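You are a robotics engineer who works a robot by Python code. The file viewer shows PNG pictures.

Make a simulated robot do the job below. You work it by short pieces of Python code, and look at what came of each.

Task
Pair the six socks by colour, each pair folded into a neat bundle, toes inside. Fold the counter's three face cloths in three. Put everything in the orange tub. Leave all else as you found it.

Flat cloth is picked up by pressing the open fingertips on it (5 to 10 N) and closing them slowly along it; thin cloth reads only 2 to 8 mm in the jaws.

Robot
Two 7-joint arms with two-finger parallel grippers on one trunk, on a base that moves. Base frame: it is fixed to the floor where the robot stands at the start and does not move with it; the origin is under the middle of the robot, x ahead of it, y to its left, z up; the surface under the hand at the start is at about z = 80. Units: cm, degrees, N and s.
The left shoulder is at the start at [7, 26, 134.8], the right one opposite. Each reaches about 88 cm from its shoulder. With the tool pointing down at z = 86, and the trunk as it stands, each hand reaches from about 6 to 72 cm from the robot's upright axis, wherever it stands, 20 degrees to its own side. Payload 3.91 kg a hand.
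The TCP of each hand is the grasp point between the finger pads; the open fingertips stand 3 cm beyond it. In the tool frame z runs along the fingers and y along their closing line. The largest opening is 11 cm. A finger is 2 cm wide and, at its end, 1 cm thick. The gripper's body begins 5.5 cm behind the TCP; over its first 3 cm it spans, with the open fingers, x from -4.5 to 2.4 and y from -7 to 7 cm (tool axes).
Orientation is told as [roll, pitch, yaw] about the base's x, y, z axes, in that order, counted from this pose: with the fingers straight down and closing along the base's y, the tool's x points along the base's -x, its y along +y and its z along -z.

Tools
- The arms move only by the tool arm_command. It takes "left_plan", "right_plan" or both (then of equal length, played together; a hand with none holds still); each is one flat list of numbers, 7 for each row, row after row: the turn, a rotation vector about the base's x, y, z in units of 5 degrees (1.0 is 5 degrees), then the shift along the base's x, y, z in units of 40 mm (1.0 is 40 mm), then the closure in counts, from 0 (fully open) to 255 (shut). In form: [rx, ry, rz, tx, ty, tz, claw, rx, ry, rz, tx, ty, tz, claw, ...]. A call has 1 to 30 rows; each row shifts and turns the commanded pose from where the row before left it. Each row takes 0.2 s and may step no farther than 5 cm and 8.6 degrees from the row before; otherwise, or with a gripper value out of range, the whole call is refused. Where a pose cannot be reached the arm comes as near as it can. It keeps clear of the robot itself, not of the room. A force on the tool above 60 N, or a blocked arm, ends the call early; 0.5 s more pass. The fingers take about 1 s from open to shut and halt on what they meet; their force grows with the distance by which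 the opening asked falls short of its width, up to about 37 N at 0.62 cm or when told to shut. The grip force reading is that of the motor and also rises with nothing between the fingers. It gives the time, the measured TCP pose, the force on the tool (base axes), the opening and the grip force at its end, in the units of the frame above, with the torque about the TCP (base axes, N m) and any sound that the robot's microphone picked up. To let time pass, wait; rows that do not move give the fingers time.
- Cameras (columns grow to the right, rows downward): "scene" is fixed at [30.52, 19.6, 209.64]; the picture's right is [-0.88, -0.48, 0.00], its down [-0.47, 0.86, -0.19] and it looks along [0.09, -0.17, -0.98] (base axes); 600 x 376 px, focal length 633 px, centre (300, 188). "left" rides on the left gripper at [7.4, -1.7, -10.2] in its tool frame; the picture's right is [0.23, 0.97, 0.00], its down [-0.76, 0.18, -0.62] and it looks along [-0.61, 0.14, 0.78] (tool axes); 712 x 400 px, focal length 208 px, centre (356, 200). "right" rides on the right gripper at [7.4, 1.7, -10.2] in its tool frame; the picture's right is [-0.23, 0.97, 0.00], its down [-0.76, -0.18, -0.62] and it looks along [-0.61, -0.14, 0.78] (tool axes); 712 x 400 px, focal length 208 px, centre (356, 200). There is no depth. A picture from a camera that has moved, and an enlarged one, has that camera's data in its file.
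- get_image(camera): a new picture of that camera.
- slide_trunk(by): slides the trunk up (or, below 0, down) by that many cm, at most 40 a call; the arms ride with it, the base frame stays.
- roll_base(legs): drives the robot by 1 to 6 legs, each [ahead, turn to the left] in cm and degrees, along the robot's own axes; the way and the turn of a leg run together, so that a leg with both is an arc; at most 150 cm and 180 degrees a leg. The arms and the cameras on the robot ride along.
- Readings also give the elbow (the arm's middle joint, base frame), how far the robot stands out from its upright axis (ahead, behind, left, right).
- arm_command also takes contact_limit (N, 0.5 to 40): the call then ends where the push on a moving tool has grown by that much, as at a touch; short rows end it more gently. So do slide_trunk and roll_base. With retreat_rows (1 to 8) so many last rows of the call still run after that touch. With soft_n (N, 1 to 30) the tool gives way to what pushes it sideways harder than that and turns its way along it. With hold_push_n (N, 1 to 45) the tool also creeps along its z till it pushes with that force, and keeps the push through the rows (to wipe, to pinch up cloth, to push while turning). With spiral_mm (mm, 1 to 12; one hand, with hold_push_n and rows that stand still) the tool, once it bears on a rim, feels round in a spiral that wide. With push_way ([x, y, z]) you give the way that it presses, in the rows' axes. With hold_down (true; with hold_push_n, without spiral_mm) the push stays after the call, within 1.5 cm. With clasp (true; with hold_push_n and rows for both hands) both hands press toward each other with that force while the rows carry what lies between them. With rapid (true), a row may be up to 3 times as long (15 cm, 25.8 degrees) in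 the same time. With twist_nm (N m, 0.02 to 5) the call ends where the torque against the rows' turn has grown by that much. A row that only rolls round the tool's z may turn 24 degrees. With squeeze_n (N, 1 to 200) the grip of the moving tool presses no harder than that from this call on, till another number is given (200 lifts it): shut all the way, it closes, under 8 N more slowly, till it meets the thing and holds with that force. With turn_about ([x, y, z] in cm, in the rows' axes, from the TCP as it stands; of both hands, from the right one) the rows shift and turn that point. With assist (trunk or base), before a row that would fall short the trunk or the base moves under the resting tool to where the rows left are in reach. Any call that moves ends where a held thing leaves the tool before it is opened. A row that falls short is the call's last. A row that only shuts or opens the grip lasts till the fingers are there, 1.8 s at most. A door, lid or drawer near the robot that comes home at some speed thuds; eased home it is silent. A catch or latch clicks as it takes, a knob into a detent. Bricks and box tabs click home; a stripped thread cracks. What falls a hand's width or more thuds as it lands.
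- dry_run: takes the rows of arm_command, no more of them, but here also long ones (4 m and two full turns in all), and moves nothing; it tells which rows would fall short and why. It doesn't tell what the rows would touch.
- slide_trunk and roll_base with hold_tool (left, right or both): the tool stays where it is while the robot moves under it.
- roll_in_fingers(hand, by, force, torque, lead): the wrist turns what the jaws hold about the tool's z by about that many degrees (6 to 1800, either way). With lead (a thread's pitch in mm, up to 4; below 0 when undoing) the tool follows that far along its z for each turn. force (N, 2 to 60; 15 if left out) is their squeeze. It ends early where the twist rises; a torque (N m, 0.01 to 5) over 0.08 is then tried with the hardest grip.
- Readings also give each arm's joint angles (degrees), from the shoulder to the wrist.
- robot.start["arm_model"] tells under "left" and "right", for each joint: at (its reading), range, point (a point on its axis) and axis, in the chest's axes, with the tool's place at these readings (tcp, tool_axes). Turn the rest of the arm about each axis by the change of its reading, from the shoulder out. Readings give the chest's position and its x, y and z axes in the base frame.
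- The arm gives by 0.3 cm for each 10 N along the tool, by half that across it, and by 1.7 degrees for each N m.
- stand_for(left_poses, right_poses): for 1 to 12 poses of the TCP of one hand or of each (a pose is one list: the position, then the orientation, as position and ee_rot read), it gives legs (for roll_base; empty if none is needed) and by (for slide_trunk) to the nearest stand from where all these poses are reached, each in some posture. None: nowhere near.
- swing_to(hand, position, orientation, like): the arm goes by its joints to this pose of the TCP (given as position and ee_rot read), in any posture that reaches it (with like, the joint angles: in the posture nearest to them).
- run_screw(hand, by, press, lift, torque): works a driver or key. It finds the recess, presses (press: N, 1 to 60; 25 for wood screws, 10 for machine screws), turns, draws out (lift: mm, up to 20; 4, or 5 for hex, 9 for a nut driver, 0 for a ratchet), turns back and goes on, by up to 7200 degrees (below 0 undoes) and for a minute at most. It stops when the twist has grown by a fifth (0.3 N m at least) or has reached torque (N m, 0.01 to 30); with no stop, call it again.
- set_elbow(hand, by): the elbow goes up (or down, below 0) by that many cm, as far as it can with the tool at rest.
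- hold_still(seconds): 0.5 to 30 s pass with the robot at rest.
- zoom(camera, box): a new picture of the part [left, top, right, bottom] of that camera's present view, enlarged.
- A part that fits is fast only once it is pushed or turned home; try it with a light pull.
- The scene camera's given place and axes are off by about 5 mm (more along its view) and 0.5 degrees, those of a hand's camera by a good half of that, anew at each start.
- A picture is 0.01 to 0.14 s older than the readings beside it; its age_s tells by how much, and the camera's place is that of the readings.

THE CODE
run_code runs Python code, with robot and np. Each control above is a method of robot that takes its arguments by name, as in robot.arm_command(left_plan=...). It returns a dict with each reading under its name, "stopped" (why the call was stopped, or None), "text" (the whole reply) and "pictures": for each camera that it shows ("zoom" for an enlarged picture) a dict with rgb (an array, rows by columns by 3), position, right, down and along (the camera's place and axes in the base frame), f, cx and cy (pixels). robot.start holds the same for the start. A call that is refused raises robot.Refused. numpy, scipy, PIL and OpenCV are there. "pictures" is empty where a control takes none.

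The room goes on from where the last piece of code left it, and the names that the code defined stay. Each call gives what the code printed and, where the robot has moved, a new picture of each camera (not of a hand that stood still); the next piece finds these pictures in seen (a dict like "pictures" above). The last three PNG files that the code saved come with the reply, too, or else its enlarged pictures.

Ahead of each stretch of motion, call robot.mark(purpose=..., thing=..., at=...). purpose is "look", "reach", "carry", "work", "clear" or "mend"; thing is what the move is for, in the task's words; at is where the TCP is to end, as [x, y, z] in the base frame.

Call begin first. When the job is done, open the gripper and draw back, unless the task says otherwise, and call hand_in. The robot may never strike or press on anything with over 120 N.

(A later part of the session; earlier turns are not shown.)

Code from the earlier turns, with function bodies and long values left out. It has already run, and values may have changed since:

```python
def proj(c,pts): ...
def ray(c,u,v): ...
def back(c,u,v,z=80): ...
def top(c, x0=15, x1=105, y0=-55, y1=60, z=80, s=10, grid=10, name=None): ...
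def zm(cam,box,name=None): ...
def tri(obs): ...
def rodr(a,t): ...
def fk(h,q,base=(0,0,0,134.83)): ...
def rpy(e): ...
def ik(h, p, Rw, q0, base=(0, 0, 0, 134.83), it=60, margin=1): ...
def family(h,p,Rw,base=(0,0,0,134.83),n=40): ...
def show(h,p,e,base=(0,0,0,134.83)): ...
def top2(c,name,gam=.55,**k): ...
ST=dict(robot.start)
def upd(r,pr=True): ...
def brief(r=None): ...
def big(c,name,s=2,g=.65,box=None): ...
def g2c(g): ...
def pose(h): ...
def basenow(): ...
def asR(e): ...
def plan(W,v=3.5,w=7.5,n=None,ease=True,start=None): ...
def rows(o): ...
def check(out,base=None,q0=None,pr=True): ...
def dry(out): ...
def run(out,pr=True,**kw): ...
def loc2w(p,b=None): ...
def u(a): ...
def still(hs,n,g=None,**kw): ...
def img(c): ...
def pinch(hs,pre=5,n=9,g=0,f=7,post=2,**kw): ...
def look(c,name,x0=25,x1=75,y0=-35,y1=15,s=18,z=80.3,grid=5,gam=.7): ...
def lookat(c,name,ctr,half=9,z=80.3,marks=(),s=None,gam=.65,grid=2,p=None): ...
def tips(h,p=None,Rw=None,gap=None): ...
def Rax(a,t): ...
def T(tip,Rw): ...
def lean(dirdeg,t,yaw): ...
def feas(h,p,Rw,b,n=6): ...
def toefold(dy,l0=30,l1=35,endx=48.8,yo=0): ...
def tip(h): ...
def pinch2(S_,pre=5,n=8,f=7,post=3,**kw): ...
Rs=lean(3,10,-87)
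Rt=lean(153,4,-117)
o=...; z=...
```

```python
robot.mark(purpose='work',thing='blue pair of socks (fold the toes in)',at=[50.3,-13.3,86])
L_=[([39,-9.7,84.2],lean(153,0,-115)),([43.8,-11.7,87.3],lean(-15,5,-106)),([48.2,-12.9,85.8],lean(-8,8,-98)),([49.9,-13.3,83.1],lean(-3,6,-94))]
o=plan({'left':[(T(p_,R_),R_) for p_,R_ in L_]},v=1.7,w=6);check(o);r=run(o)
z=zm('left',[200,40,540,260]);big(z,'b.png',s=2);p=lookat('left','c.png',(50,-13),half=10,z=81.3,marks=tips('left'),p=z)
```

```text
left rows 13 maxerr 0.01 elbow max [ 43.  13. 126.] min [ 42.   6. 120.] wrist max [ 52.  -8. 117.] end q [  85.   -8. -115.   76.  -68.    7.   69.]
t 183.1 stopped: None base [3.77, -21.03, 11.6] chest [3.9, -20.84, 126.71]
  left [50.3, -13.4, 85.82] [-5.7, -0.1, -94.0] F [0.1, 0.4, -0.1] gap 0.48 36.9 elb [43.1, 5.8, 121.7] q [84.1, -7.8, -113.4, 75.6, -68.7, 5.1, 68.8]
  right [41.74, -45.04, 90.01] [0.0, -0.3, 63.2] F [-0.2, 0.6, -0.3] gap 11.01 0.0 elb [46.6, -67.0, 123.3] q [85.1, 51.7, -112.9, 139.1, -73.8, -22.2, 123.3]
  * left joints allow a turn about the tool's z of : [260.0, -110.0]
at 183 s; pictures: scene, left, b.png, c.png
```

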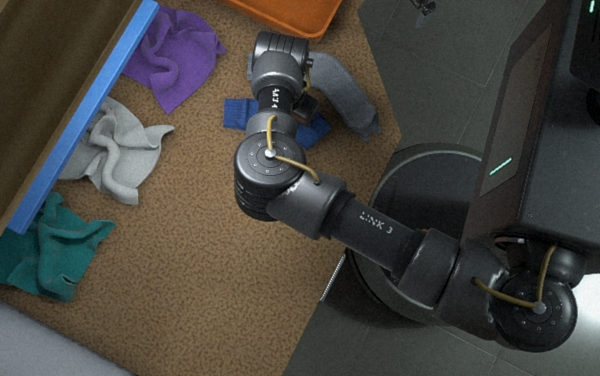

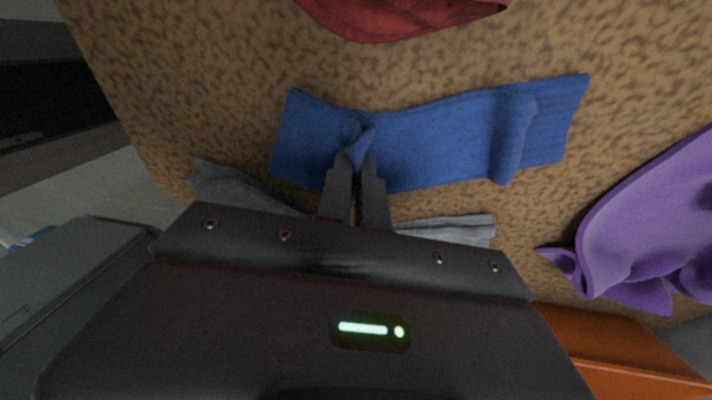

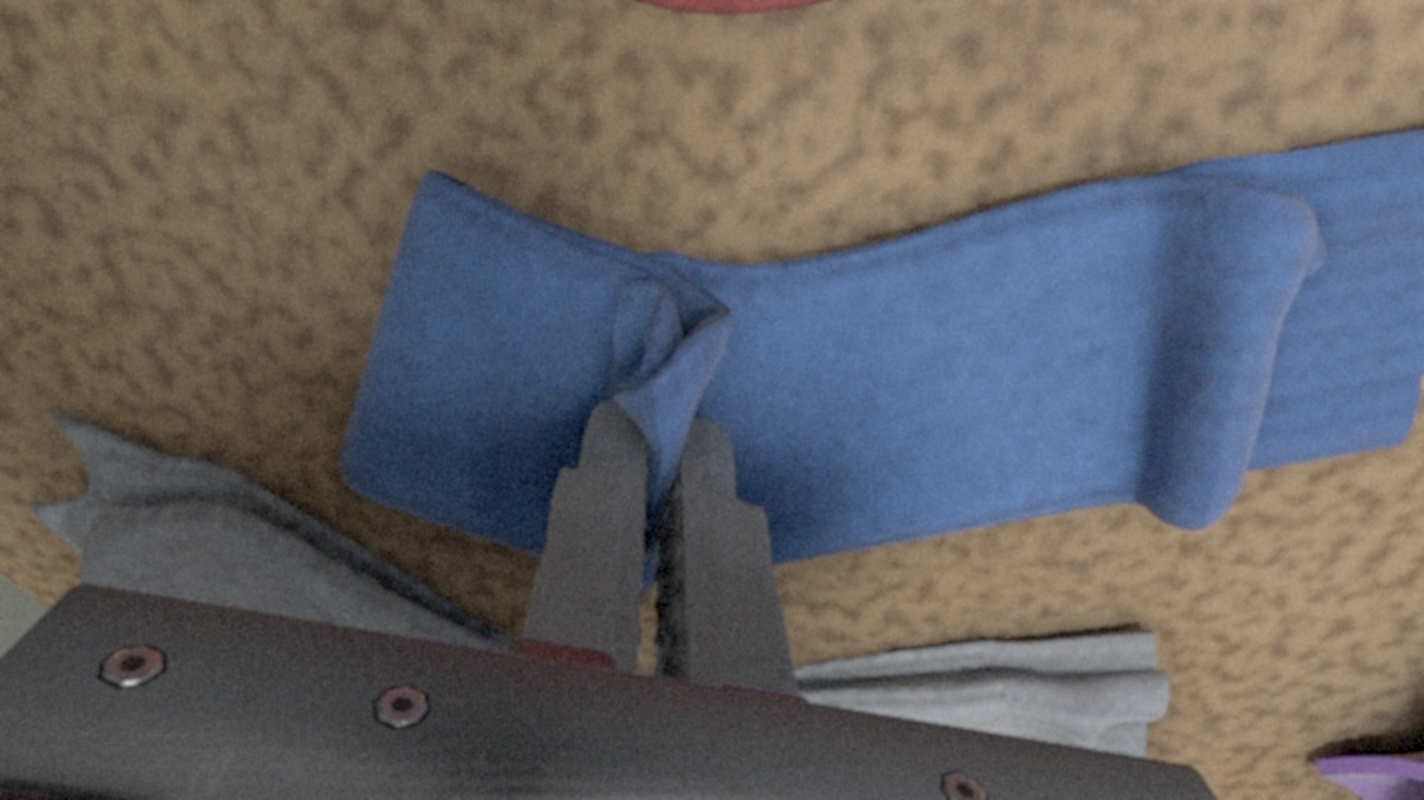

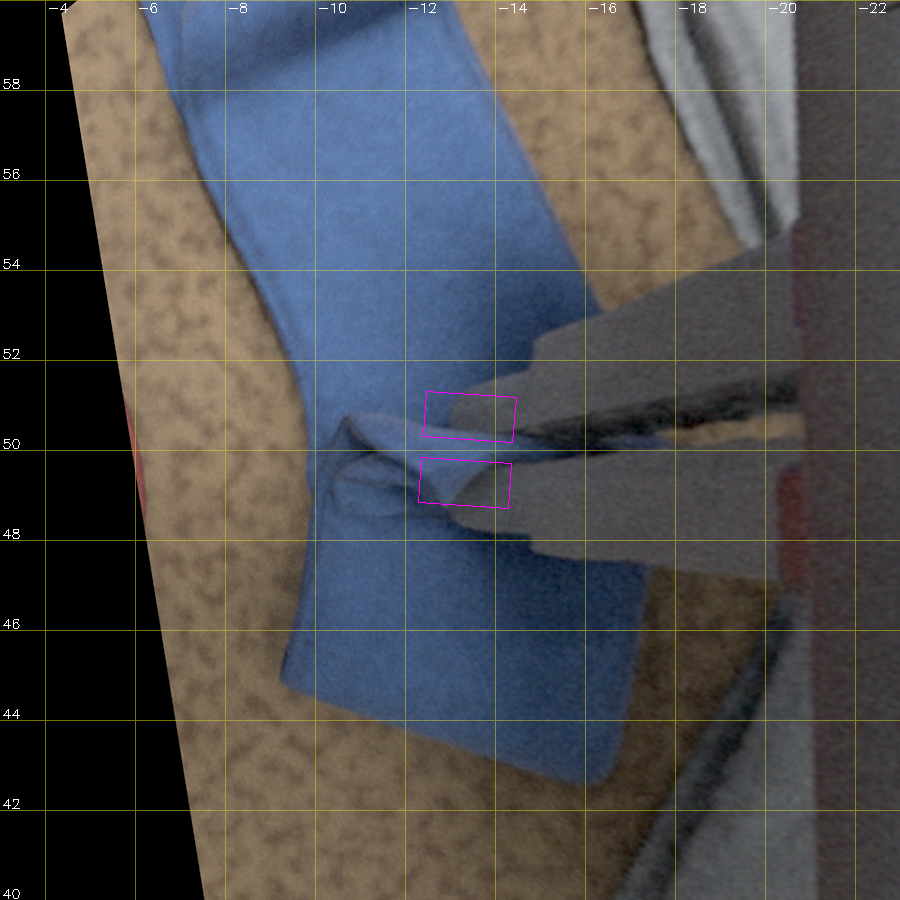

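```python
robot.mark(purpose='work',thing='blue pair of socks (stroke the toes flat)',at=[55,-13.5,85.9])
Rv=lean(-3,0,-94)
o=plan({'left':[(T([49.1,-13.3,83.2],Rv),Rv,4.8)]},n=6,ease=False);r=run(o,pr=False)
Rs=lean(177,10,-93)
o=plan({'left':[(T([52,-13.4,83.1],Rs),Rs,4.8),(T([56.3,-13.5,82.9],Rs),Rs,4.8)]},v=1.1,w=5);r=run(o,pr=False)
robot.mark(purpose='reach',thing='blue pair of socks (cuffs)',at=[62,-9.4,83.3])
Rc=lean(26,4,-64)
o=plan({'left':[(T([58,-12.3,85.3],lean(177,4,-84)),lean(177,4,-84),5.6),(T([61.6,-9.5,83.6],Rc),Rc,6.4)]},v=2.2,w=7);check(o);r=run(o)
z=zm('left',[140,30,480,240]);big(z,'b.png',s=2);p=lookat('left','c.png',(57,-11),half=11,z=80.7,marks=tips('left'),p=z,grid=1)
```

```text
left rows 7 maxerr 0.01 elbow max [ 43.   6. 123.] min [ 43.   1. 120.] wrist max [ 62. -10. 115.] end q [  82.  -15. -117.   36.  -70.   19.   69.]
t 188.6 stopped: None base [3.77, -21.03, 11.6] chest [3.9, -20.86, 126.87]
  left [61.8, -9.42, 86.58] [-3.8, -0.1, -64.3] F [0.5, 0.2, -0.3] gap 6.39 0.1 elb [42.4, 0.8, 120.3] q [81.6, -15.3, -116.2, 35.2, -70.4, 17.9, 68.6]
  right [41.75, -45.06, 90.0] [0.0, -0.3, 63.2] F [0.0, 0.5, -0.2] gap 11.01 0.1 elb [46.6, -67.0, 123.3] q [84.8, 51.7, -113.0, 138.9, -73.7, -22.4, 123.1]
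  * left joints allow a turn about the tool's z of : [270.0, -140.0]
at 189 s; pictures: scene, left, b.png, c.png
```

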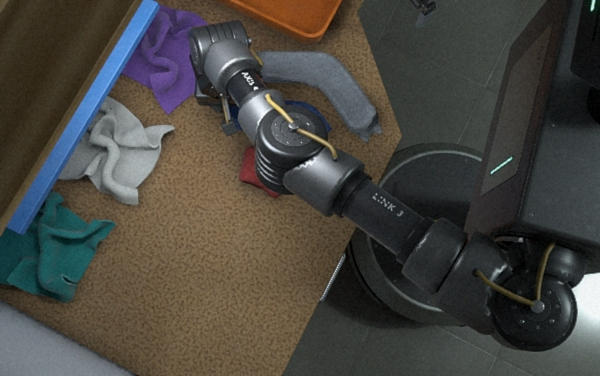

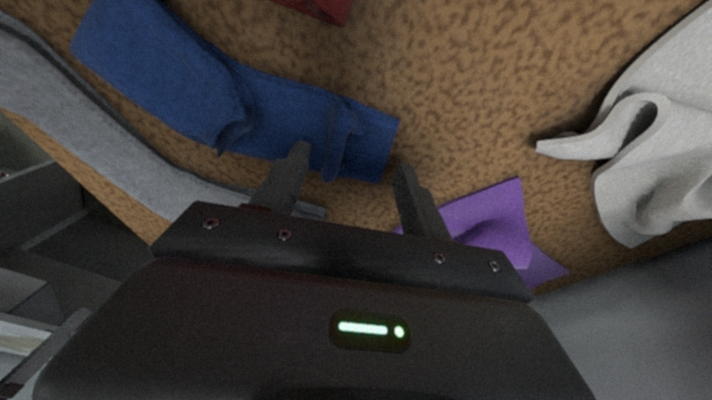

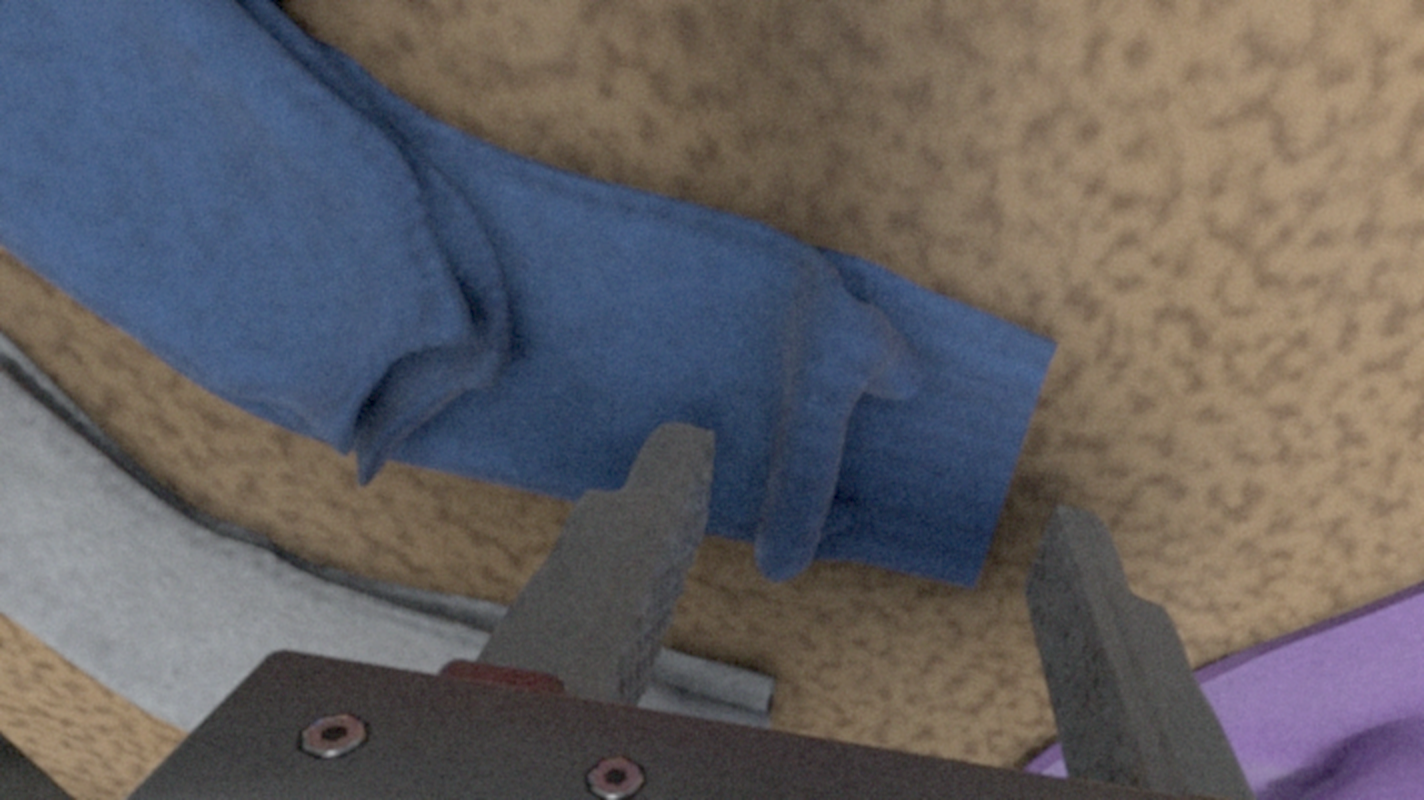

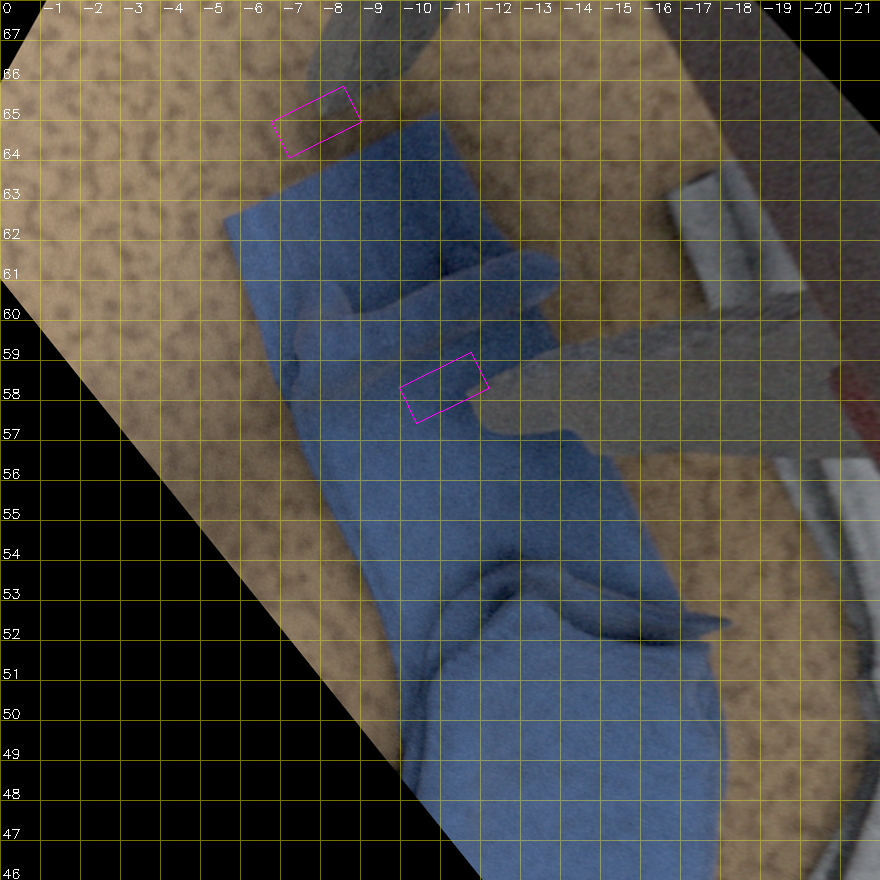

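```python
o=plan({'left':[(T([61.5,-9.4,80.9],Rc),Rc,6.4)]},v=1.3,ease=False);r=run(o,pr=False)
r=pinch2({'left':-2.3*u(26)},n=10,push_way=[0,0,-1])
print(tip('left'))
z=zm('left',[270,80,450,210]);big(z,'a.png',s=2)
if ST['left_finger_gap']>0.45:
    robot.mark(purpose='work',thing='blue pair of socks (fold the cuffs over)',at=[50.5,-13.6,87])
    L_=[([58.6,-10.9,83.7],lean(26,0,-66)),([55.3,-12.3,86.3],lean(195,8,-76)),([52.3,-13.3,85.5],lean(188,10,-84)),([50.7,-13.6,84.1],lean(184,4,-87))]
    o=plan({'left':[(T(p_,R_),R_) for p_,R_ in L_]},v=1.5,w=5);check(o);r=run(o)
    z=zm('left',[230,40,530,240]);big(z,'b.png',s=2);p=lookat('left','c.png',(51,-13),half=10,z=81.5,marks=tips('left'),p=z)
```

```text
t 193.6 stopped: None base [3.77, -21.03, 11.6] chest [3.87, -20.81, 126.73]
  left [59.68, -10.27, 83.31] [-3.7, 0.0, -64.0] F [2.4, 1.1, 5.2] gap 0.75 32.2 elb [42.3, 2.0, 118.5] q [79.0, -13.4, -115.5, 41.7, -67.6, 12.9, 73.5]
  right [41.73, -45.03, 90.01] [0.0, -0.3, 63.2] F [-0.1, 0.6, -0.2] gap 11.01 0.0 elb [46.7, -67.0, 123.3] q [85.0, 51.7, -112.9, 139.0, -73.8, -22.2, 123.2]
  * left_mean force : [3.26, 1.61, 6.97]
  * right_mean force : [-0.09, 0.63, -0.15]
  * left joints allow a turn about the tool's z of : [270.0, -120.0]
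[ 59.50599624 -10.35486731  80.31625315]
left rows 11 maxerr 0.02 elbow max [ 43.   7. 123.] min [ 42.   2. 119.] wrist max [ 60. -11. 116.] end q [  84.   -5. -110.   85.  -69.   -8.   82.]
t 196.2 stopped: None base [3.77, -21.03, 11.6] chest [3.89, -20.82, 126.77]
  left [50.38, -13.62, 86.85] [3.6, -0.1, -86.9] F [0.2, 0.0, -0.2] gap 0.72 32.3 elb [43.0, 7.4, 121.9] q [84.1, -5.3, -110.6, 85.0, -69.0, -7.8, 81.9]
  right [41.74, -45.03, 90.01] [0.0, -0.3, 63.2] F [-0.2, 0.6, -0.2] gap 11.01 0.1 elb [46.6, -67.0, 123.3] q [84.9, 51.7, -112.9, 139.0, -73.7, -22.3, 123.2]
  * left joints allow a turn about the tool's z of : [270.0, -90.0]
at 197 s; pictures: scene, left, a.png, b.png, c.png
```

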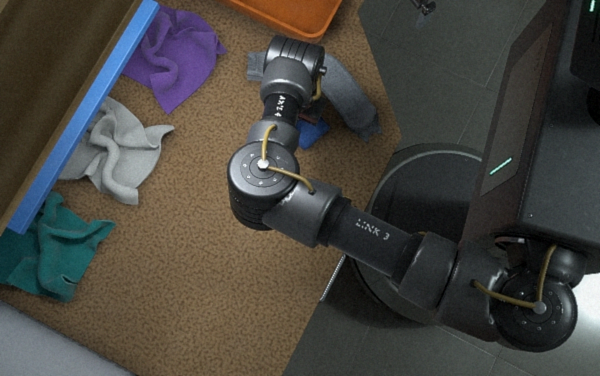

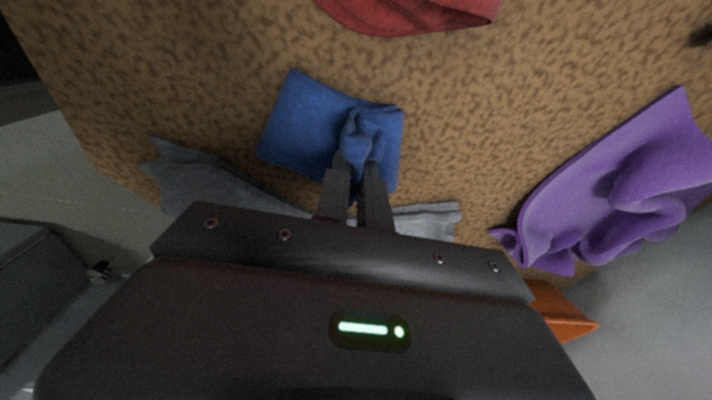

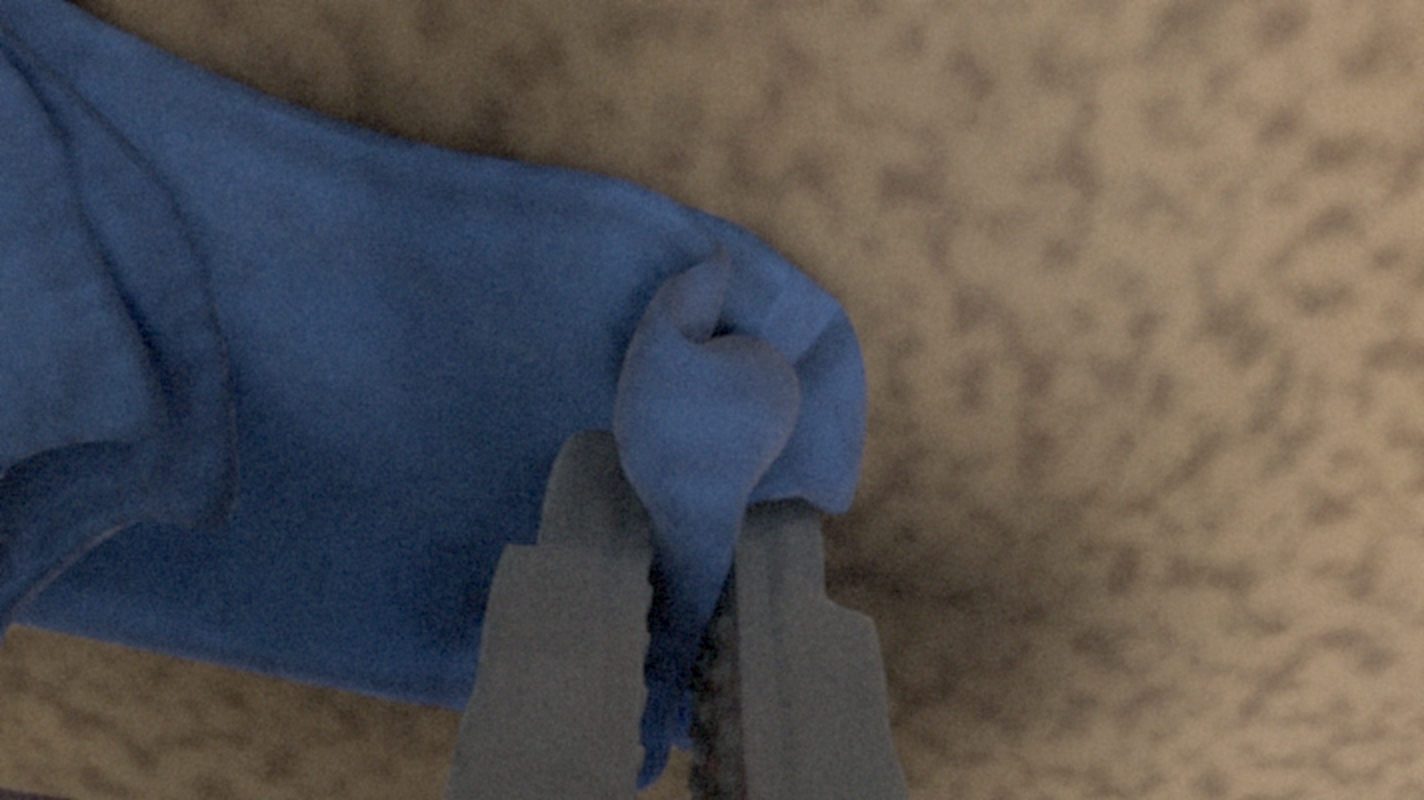

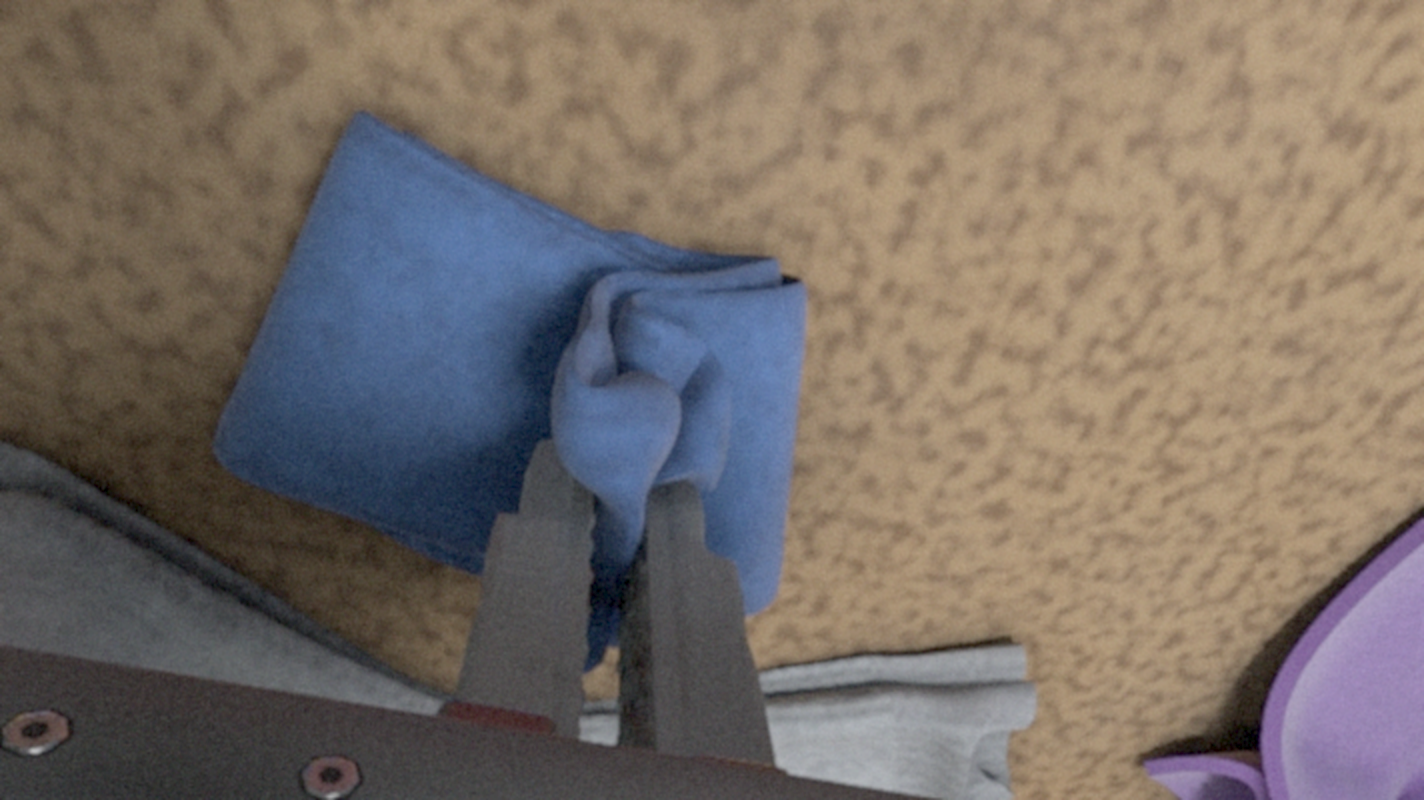

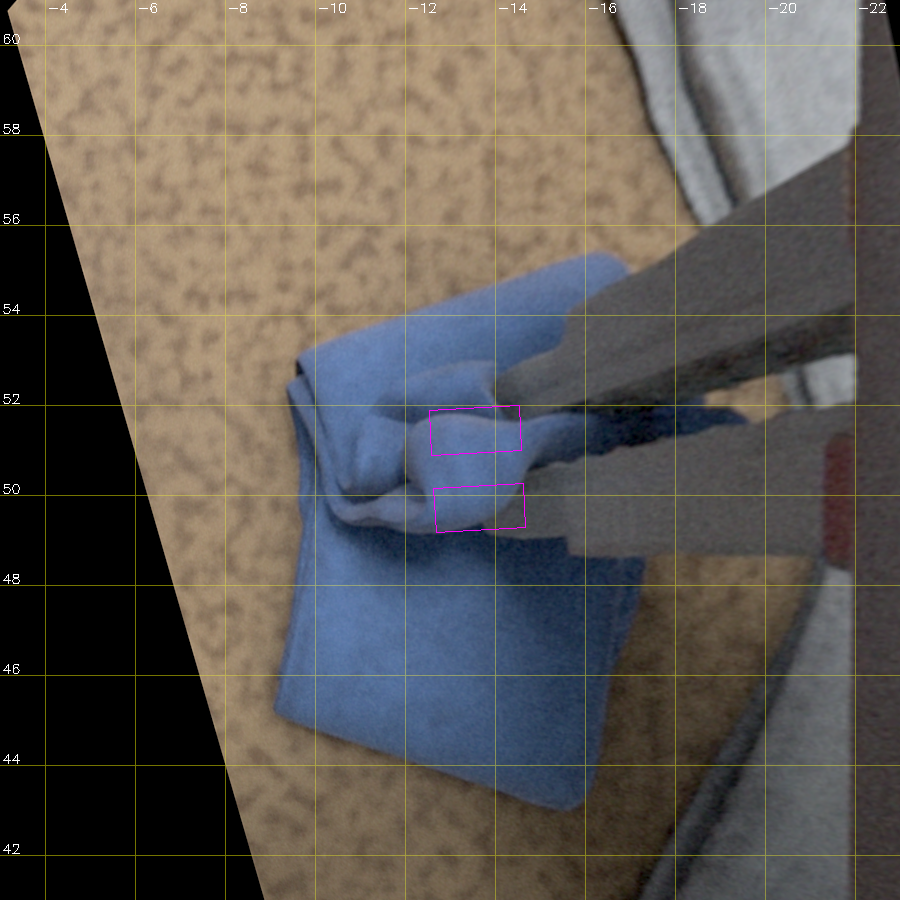

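```python
robot.mark(purpose='work',thing='blue pair of socks (stroke the cuffs flat)',at=[43,-13.7,86.6])
Rv=lean(184,4,-87)
o=plan({'left':[(T([51.6,-13.55,84.2],Rv),Rv,5.6)]},n=7,ease=False);r=run(o,pr=False)
z=zm('left',[230,40,500,230]);big(z,'a.png',s=2)
Rs=lean(3,10,-87)
o=plan({'left':[(T([48.5,-13.5,84.2],Rs),Rs,5.6),(T([42.8,-13.5,83.7],Rs),Rs,5.6)]},v=1.0,w=5);r=run(o)
z=zm('left',[300,40,570,230]);big(z,'b.png',s=2)
```

```text
t 201.2 stopped: None base [3.77, -21.03, 11.6] chest [3.88, -20.81, 126.97]
  left [43.29, -13.47, 86.66] [-9.5, 0.2, -87.1] F [0.0, 0.5, 0.0] gap 5.64 0.1 elb [42.9, 8.1, 121.4] q [83.1, -4.2, -110.7, 91.2, -70.7, 2.2, 86.6]
  right [41.73, -45.03, 90.01] [0.0, -0.3, 63.2] F [-0.4, 0.8, -0.1] gap 11.01 0.1 elb [46.6, -67.01, 123.4] q [84.6, 51.7, -113.0, 138.7, -73.6, -22.6, 122.9]
  * left joints allow a turn about the tool's z of : [270.0, -90.0]
at 201 s; pictures: scene, left, a.png, b.png
```

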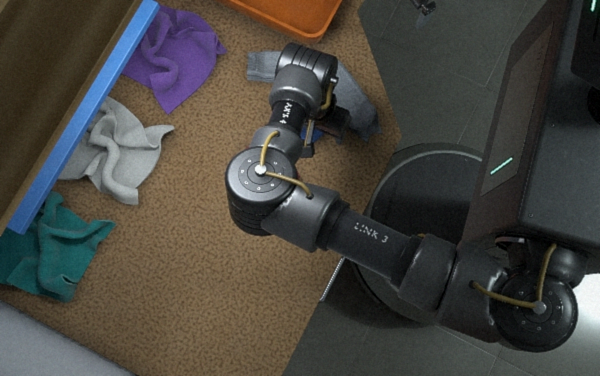

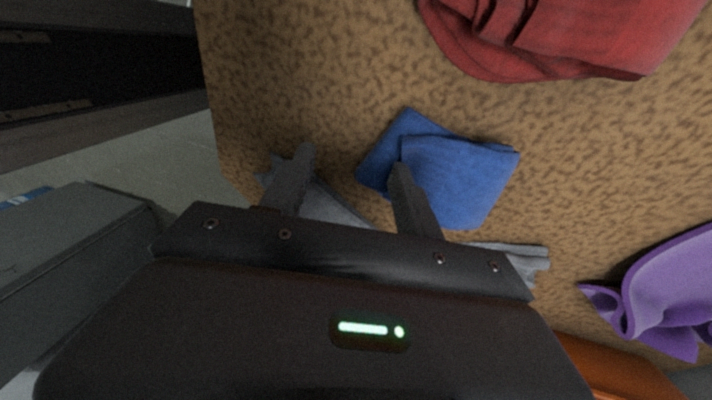

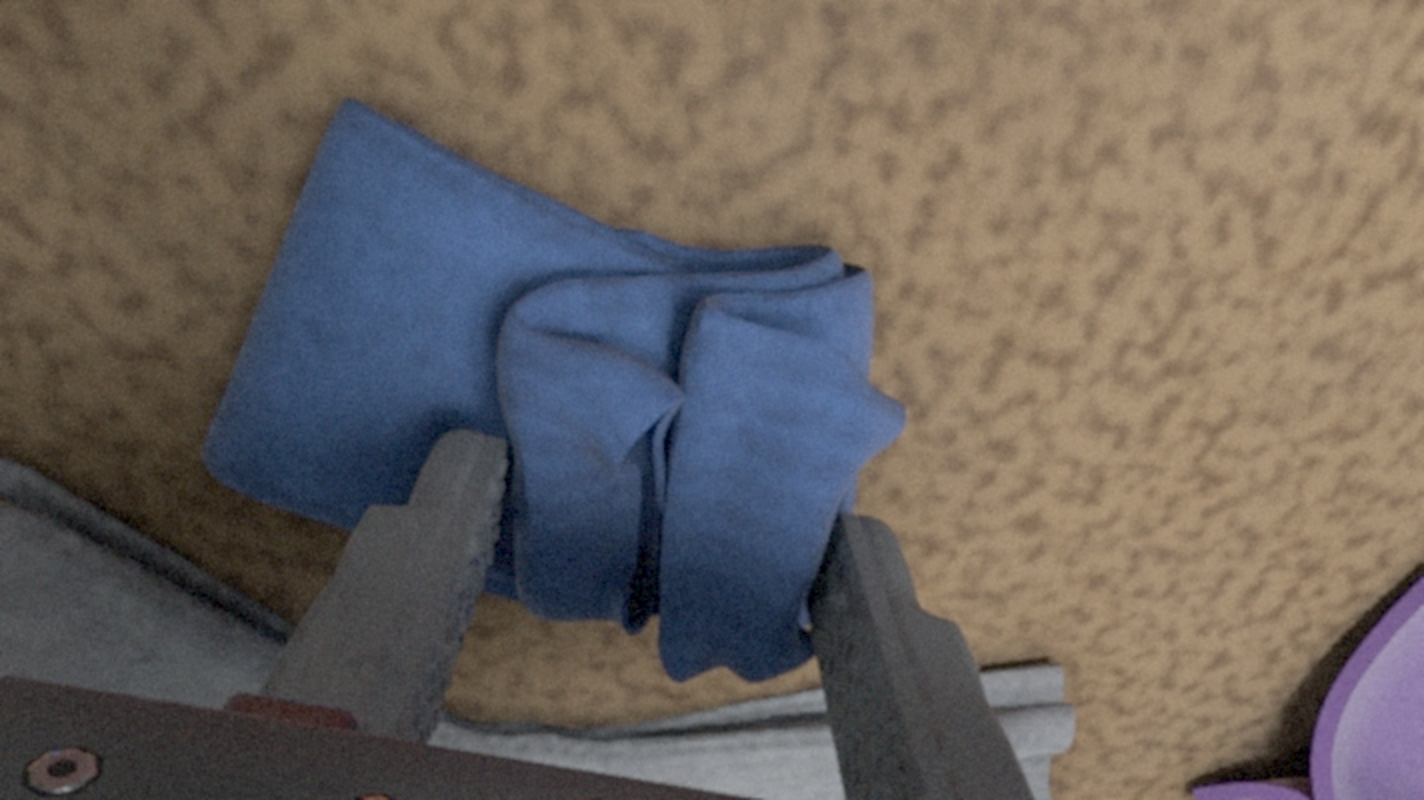

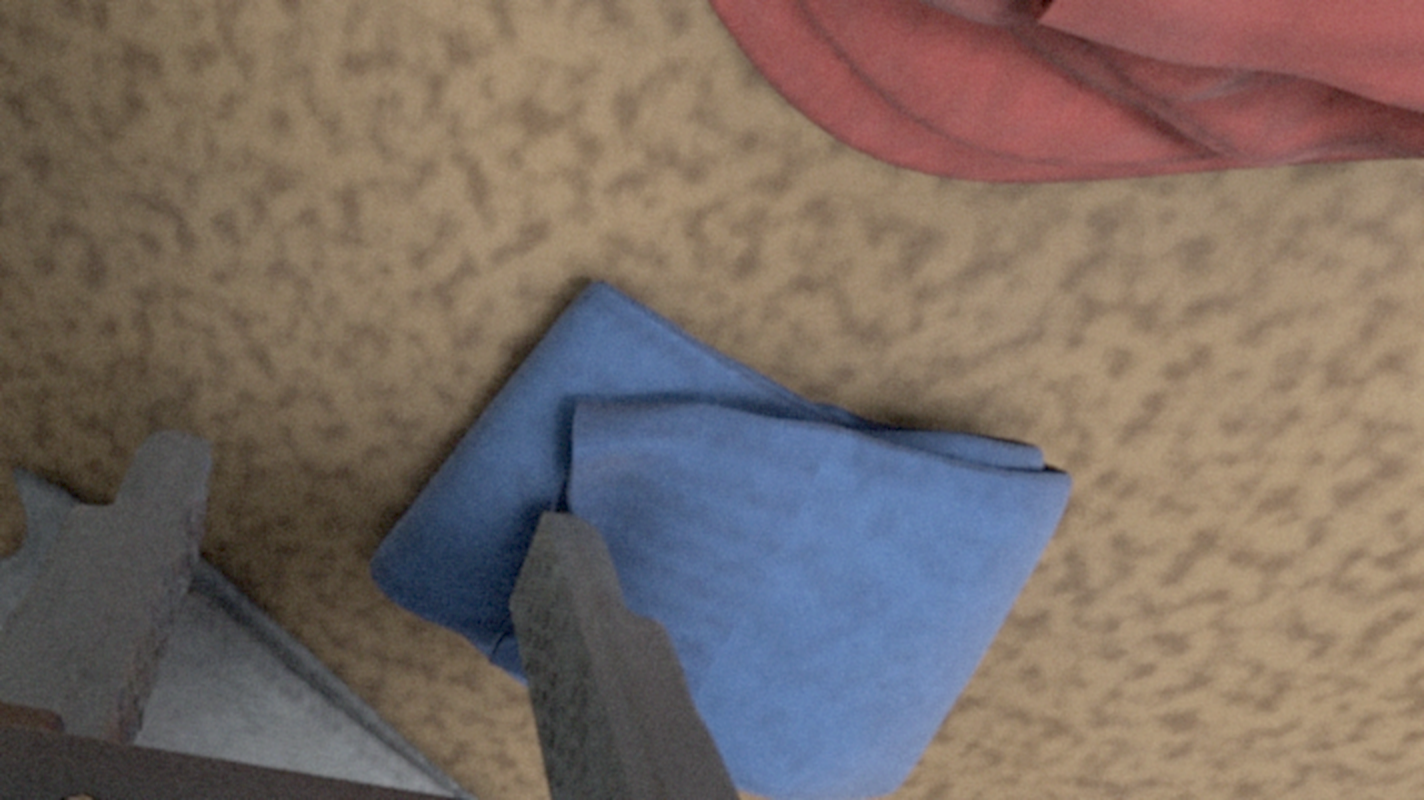

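```python
Rt=lean(153,4,63)
Lg=[([36.4,-20.3,80.4],Rt),([39.6,-21.8,84],lean(153,0,65)),([44,-23.6,87],lean(-15,5,74)),([49.3,-25.1,83.1],lean(-3,6,86)),([56,-25.3,82.9],lean(177,10,87)),([62.5,-21.3,80.4],lean(27,4,117)),([55.5,-24,86.3],lean(195,8,104)),([50,-25.3,84],lean(184,4,93)),([43,-25.3,83.7],lean(3,10,93))]
o=plan({'right':[(T([38,-26,87],Rt),Rt,6.2)]+[(T(p_,R_),R_) for p_,R_ in Lg]},v=4.8,w=8.4,ease=False)
check(o);dry(o)
```

```text
right rows 26 maxerr 0.02 elbow max [ 54. -35. 125.] min [ 47. -67. 117.] wrist max [ 63. -18. 116.] end q [  82.   18. -110.  112.  -70.   -6.  101.]
dry: right hand would fall short: row 8, 9, 10, 11, 12, 13, 14, 15, 16, 17, 18, 19, 21, 22, 23, 24 (row 8: the arm would meet the other arm; short by 0.3 cm and 1.0 degrees; another posture of the arm reaches the last pose; with assist the robot looks for a place from which the rows are in reach)
at 201 s; pictures: scene
```

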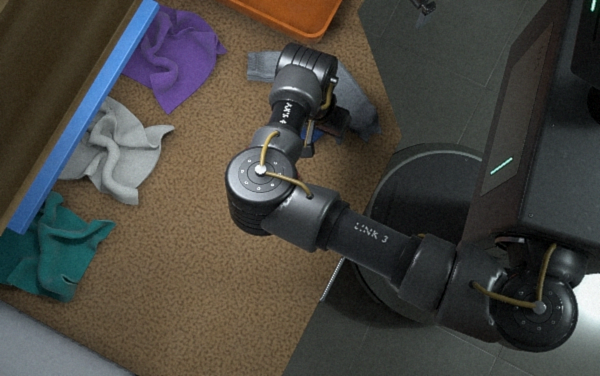

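```python
robot.mark(purpose='reach',thing='grey pair of socks (toes)',at=[36.2,-20.2,83.3])
Rl=lean(190,15,-10)
o=plan({'left':[(T([42.5,-12.5,88],lean(3,6,-84)),lean(3,6,-84),6),([49,5,95],[0,0,-45],8),([56,22,95],Rl,8)],
        'right':[([41,-43,90],[0,0,63],10),([37.5,-27,90],Rt,6.4),(T([36.4,-20.3,82.8],Rt),Rt,6.4)]},v=3.8)
check(o);dry(o);r=run(o)
z=zm('right',[250,70,470,220]);big(z,'b.png',s=2);p=lookat('right','c.png',(37,-20),half=7,z=80.5,marks=tips('right'),p=z,grid=1)
```

```text
left rows 13 maxerr 0.0 elbow max [ 43.  34. 128.] min [ 31.   8. 121.] wrist max [ 50.  22. 122.] end q [  91.   41. -105.   93.  -66.  -11.  119.]
right rows 13 maxerr 0.02 elbow max [ 54. -34. 123.] min [ 47. -67. 118.] wrist max [ 45. -17. 116.] end q [  79.   -1. -113.  121.  -80.  -23.  161.]
dry: every row is in reach
t 204.4 stopped: None base [3.77, -21.03, 11.6] chest [3.89, -20.79, 126.52]
  left [56.05, 22.07, 94.93] [4.9, -14.4, -10.6] F [-0.2, -0.1, 0.3] gap 7.92 0.0 elb [31.1, 34.0, 128.1] q [94.9, 40.0, -111.3, 93.6, -61.9, -9.0, 121.1]
  right [36.24, -20.24, 85.8] [-3.9, 0.2, 63.0] F [-0.4, 0.6, -0.2] gap 6.54 0.1 elb [51.5, -32.1, 122.5] q [86.3, -4.0, -121.7, 122.3, -68.5, -20.4, 163.0]
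  * left joints allow a turn about the tool's z of : [300.0, -50.0]
  * right joints allow a turn about the tool's z of : [10.0, -340.0]
at 204 s; pictures: scene, right, left, b.png, c.png
```

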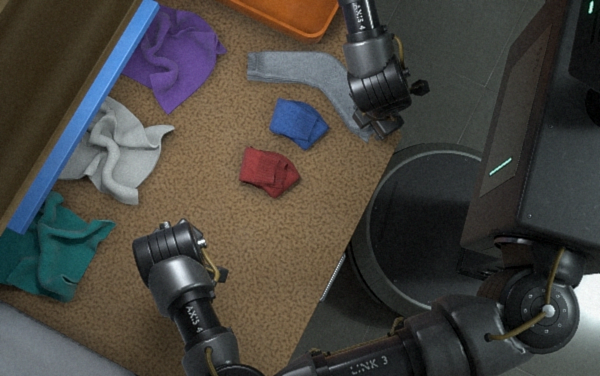

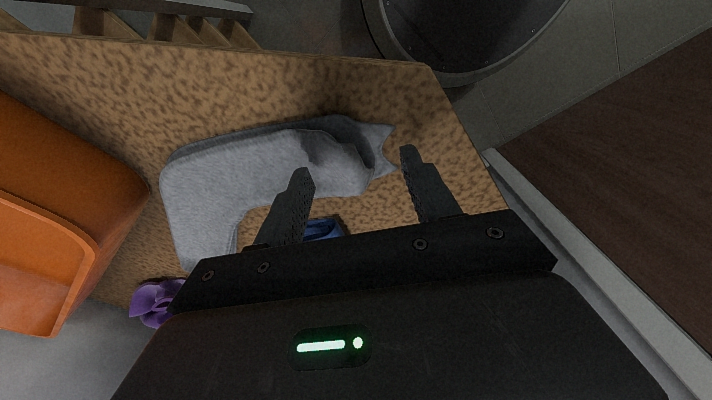

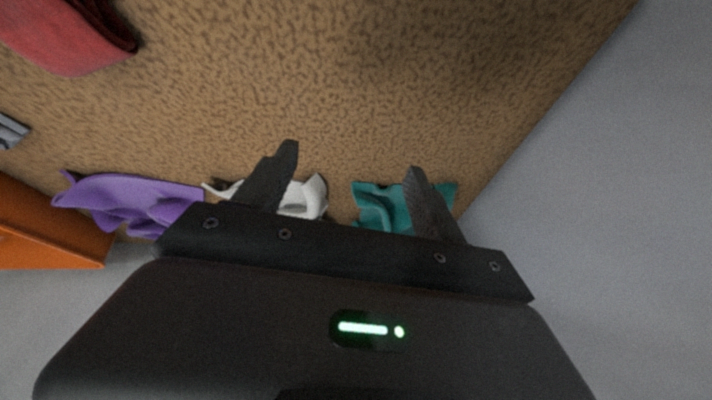

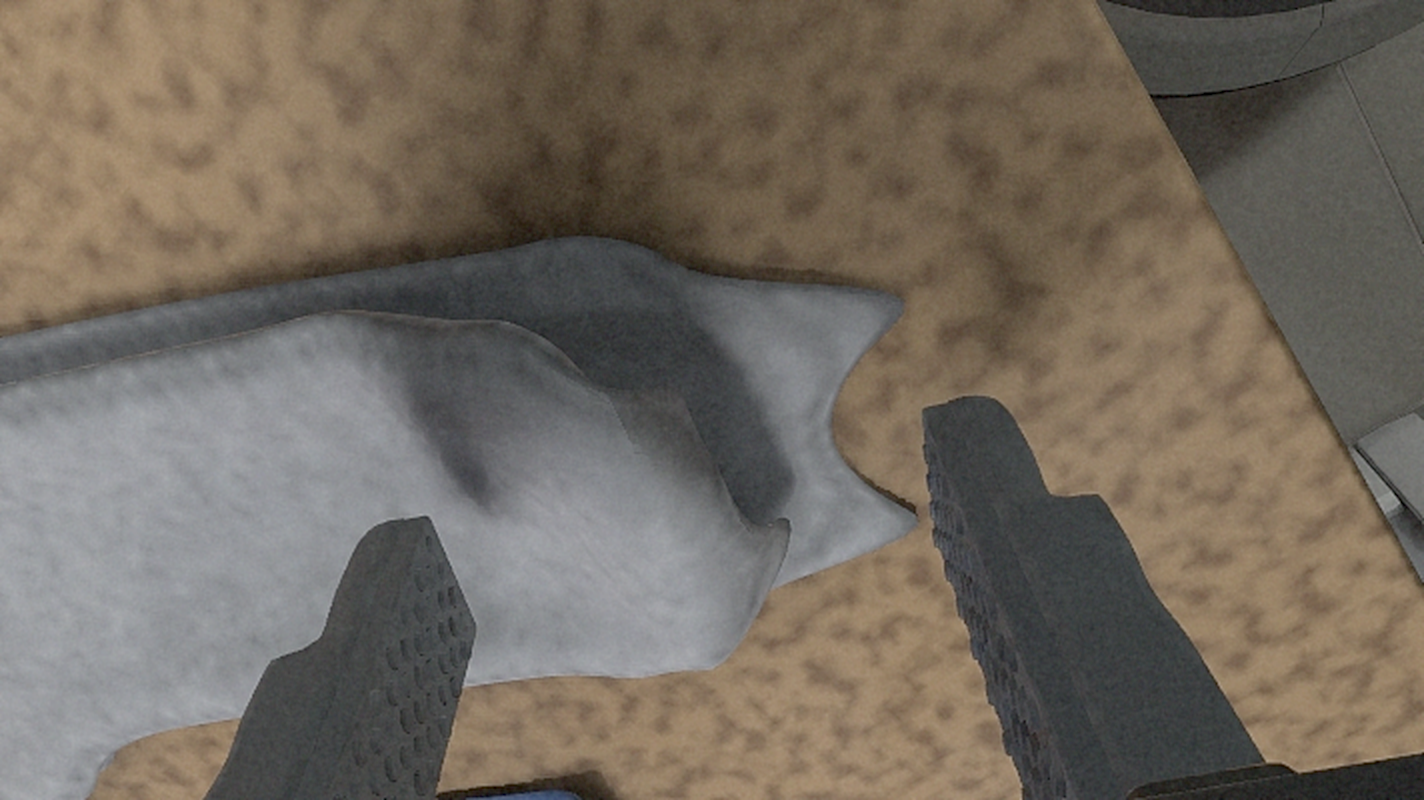

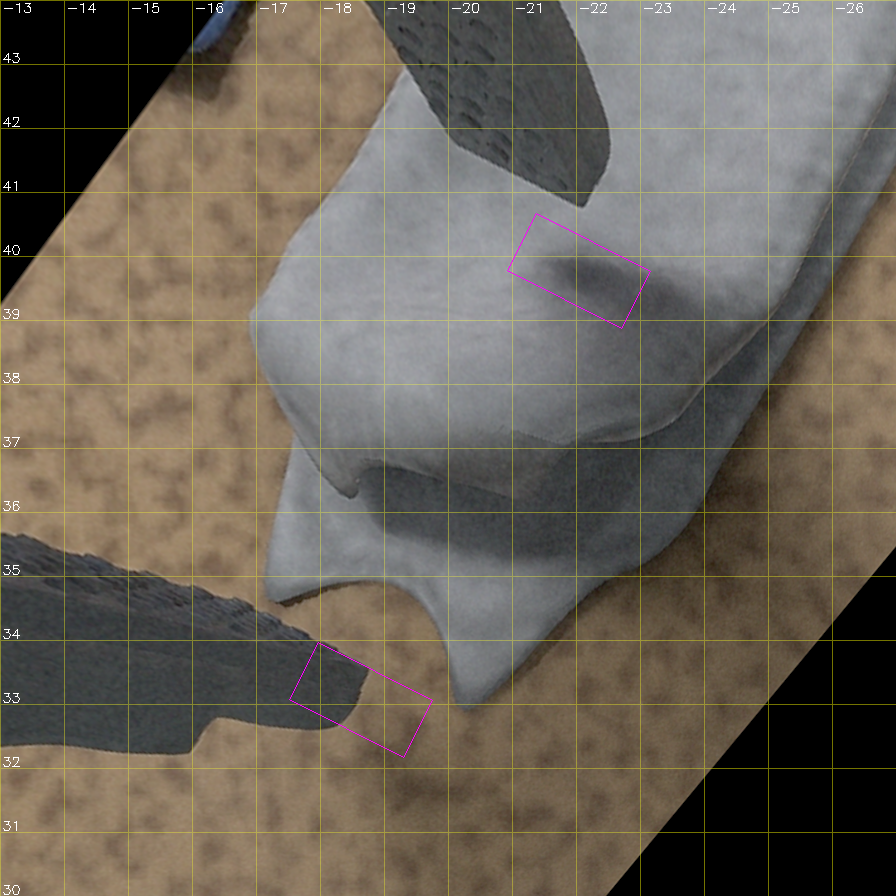

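```python
o=plan({'right':[(T([36.6,-20.25,80.9],Rt),Rt,5.4)]},v=1.0,ease=False);r=run(o,pr=False)
r=pinch2({'right':1.9*u(-27)},n=9,push_way=[0,0,-1])
print(tip('right'))
z=zm('right',[270,80,450,210]);big(z,'a.png',s=2)
if ST['right_finger_gap']>0.40:
    robot.mark(purpose='work',thing='grey pair of socks (fold the toes in)',at=[50,-25,86])
    L_=[([39.8,-21.8,84],lean(153,0,65)),([44,-23.5,86.8],lean(-15,5,74)),([48,-24.6,85.5],lean(-8,8,82)),([49.7,-25,83.1],lean(-3,6,86))]
    o=plan({'right':[(T(p_,R_),R_) for p_,R_ in L_]},v=1.7,w=6);check(o);r=run(o)
    z=zm('right',[180,40,520,260]);big(z,'b.png',s=2);p=lookat('right','c.png',(50,-25),half=10,z=81.3,marks=tips('right'),p=z)
```

```text
t 209.1 stopped: None base [3.76, -21.03, 11.6] chest [3.83, -20.76, 126.52]
  left [55.99, 22.06, 94.94] [5.0, -14.4, -10.7] F [-0.1, 0.0, 0.1] gap 7.92 0.0 elb [31.1, 34.0, 128.1] q [94.9, 39.9, -111.3, 93.7, -61.9, -9.1, 121.1]
  right [38.01, -20.97, 83.3] [-3.7, -0.2, 63.2] F [-3.4, 2.1, 6.6] gap 0.48 36.9 elb [52.0, -34.4, 120.5] q [83.5, -0.5, -123.4, 118.1, -66.2, -22.7, 155.3]
  * left_mean force : [-0.15, -0.02, 0.11]
  * right_mean force : [-3.09, 2.37, 6.82]
  * right joints allow a turn about the tool's z of : [20.0, -330.0]
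[ 38.1875136  -21.04796087  80.30627138]
right rows 12 maxerr 0.01 elbow max [ 54. -34. 127.] min [ 52. -45. 121.] wrist max [ 53. -18. 116.] end q [  90.   16. -122.  104.  -57.   -1.  101.]
t 212.0 stopped: None base [3.77, -21.03, 11.6] chest [3.88, -20.79, 126.48]
  left [56.03, 22.04, 94.94] [5.0, -14.4, -10.7] F [-0.1, 0.4, 0.1] gap 7.92 0.0 elb [31.1, 34.0, 128.0] q [95.0, 39.9, -111.3, 93.7, -62.0, -9.0, 121.1]
  right [50.09, -25.12, 85.85] [5.8, 0.1, 85.8] F [-0.2, 0.7, 0.0] gap 0.48 36.9 elb [53.9, -45.1, 124.9] q [90.0, 16.1, -122.2, 103.6, -57.5, -1.5, 101.4]
  * right joints allow a turn about the tool's z of : [70.0, -280.0]
at 212 s; pictures: scene, right, a.png, b.png, c.png
```

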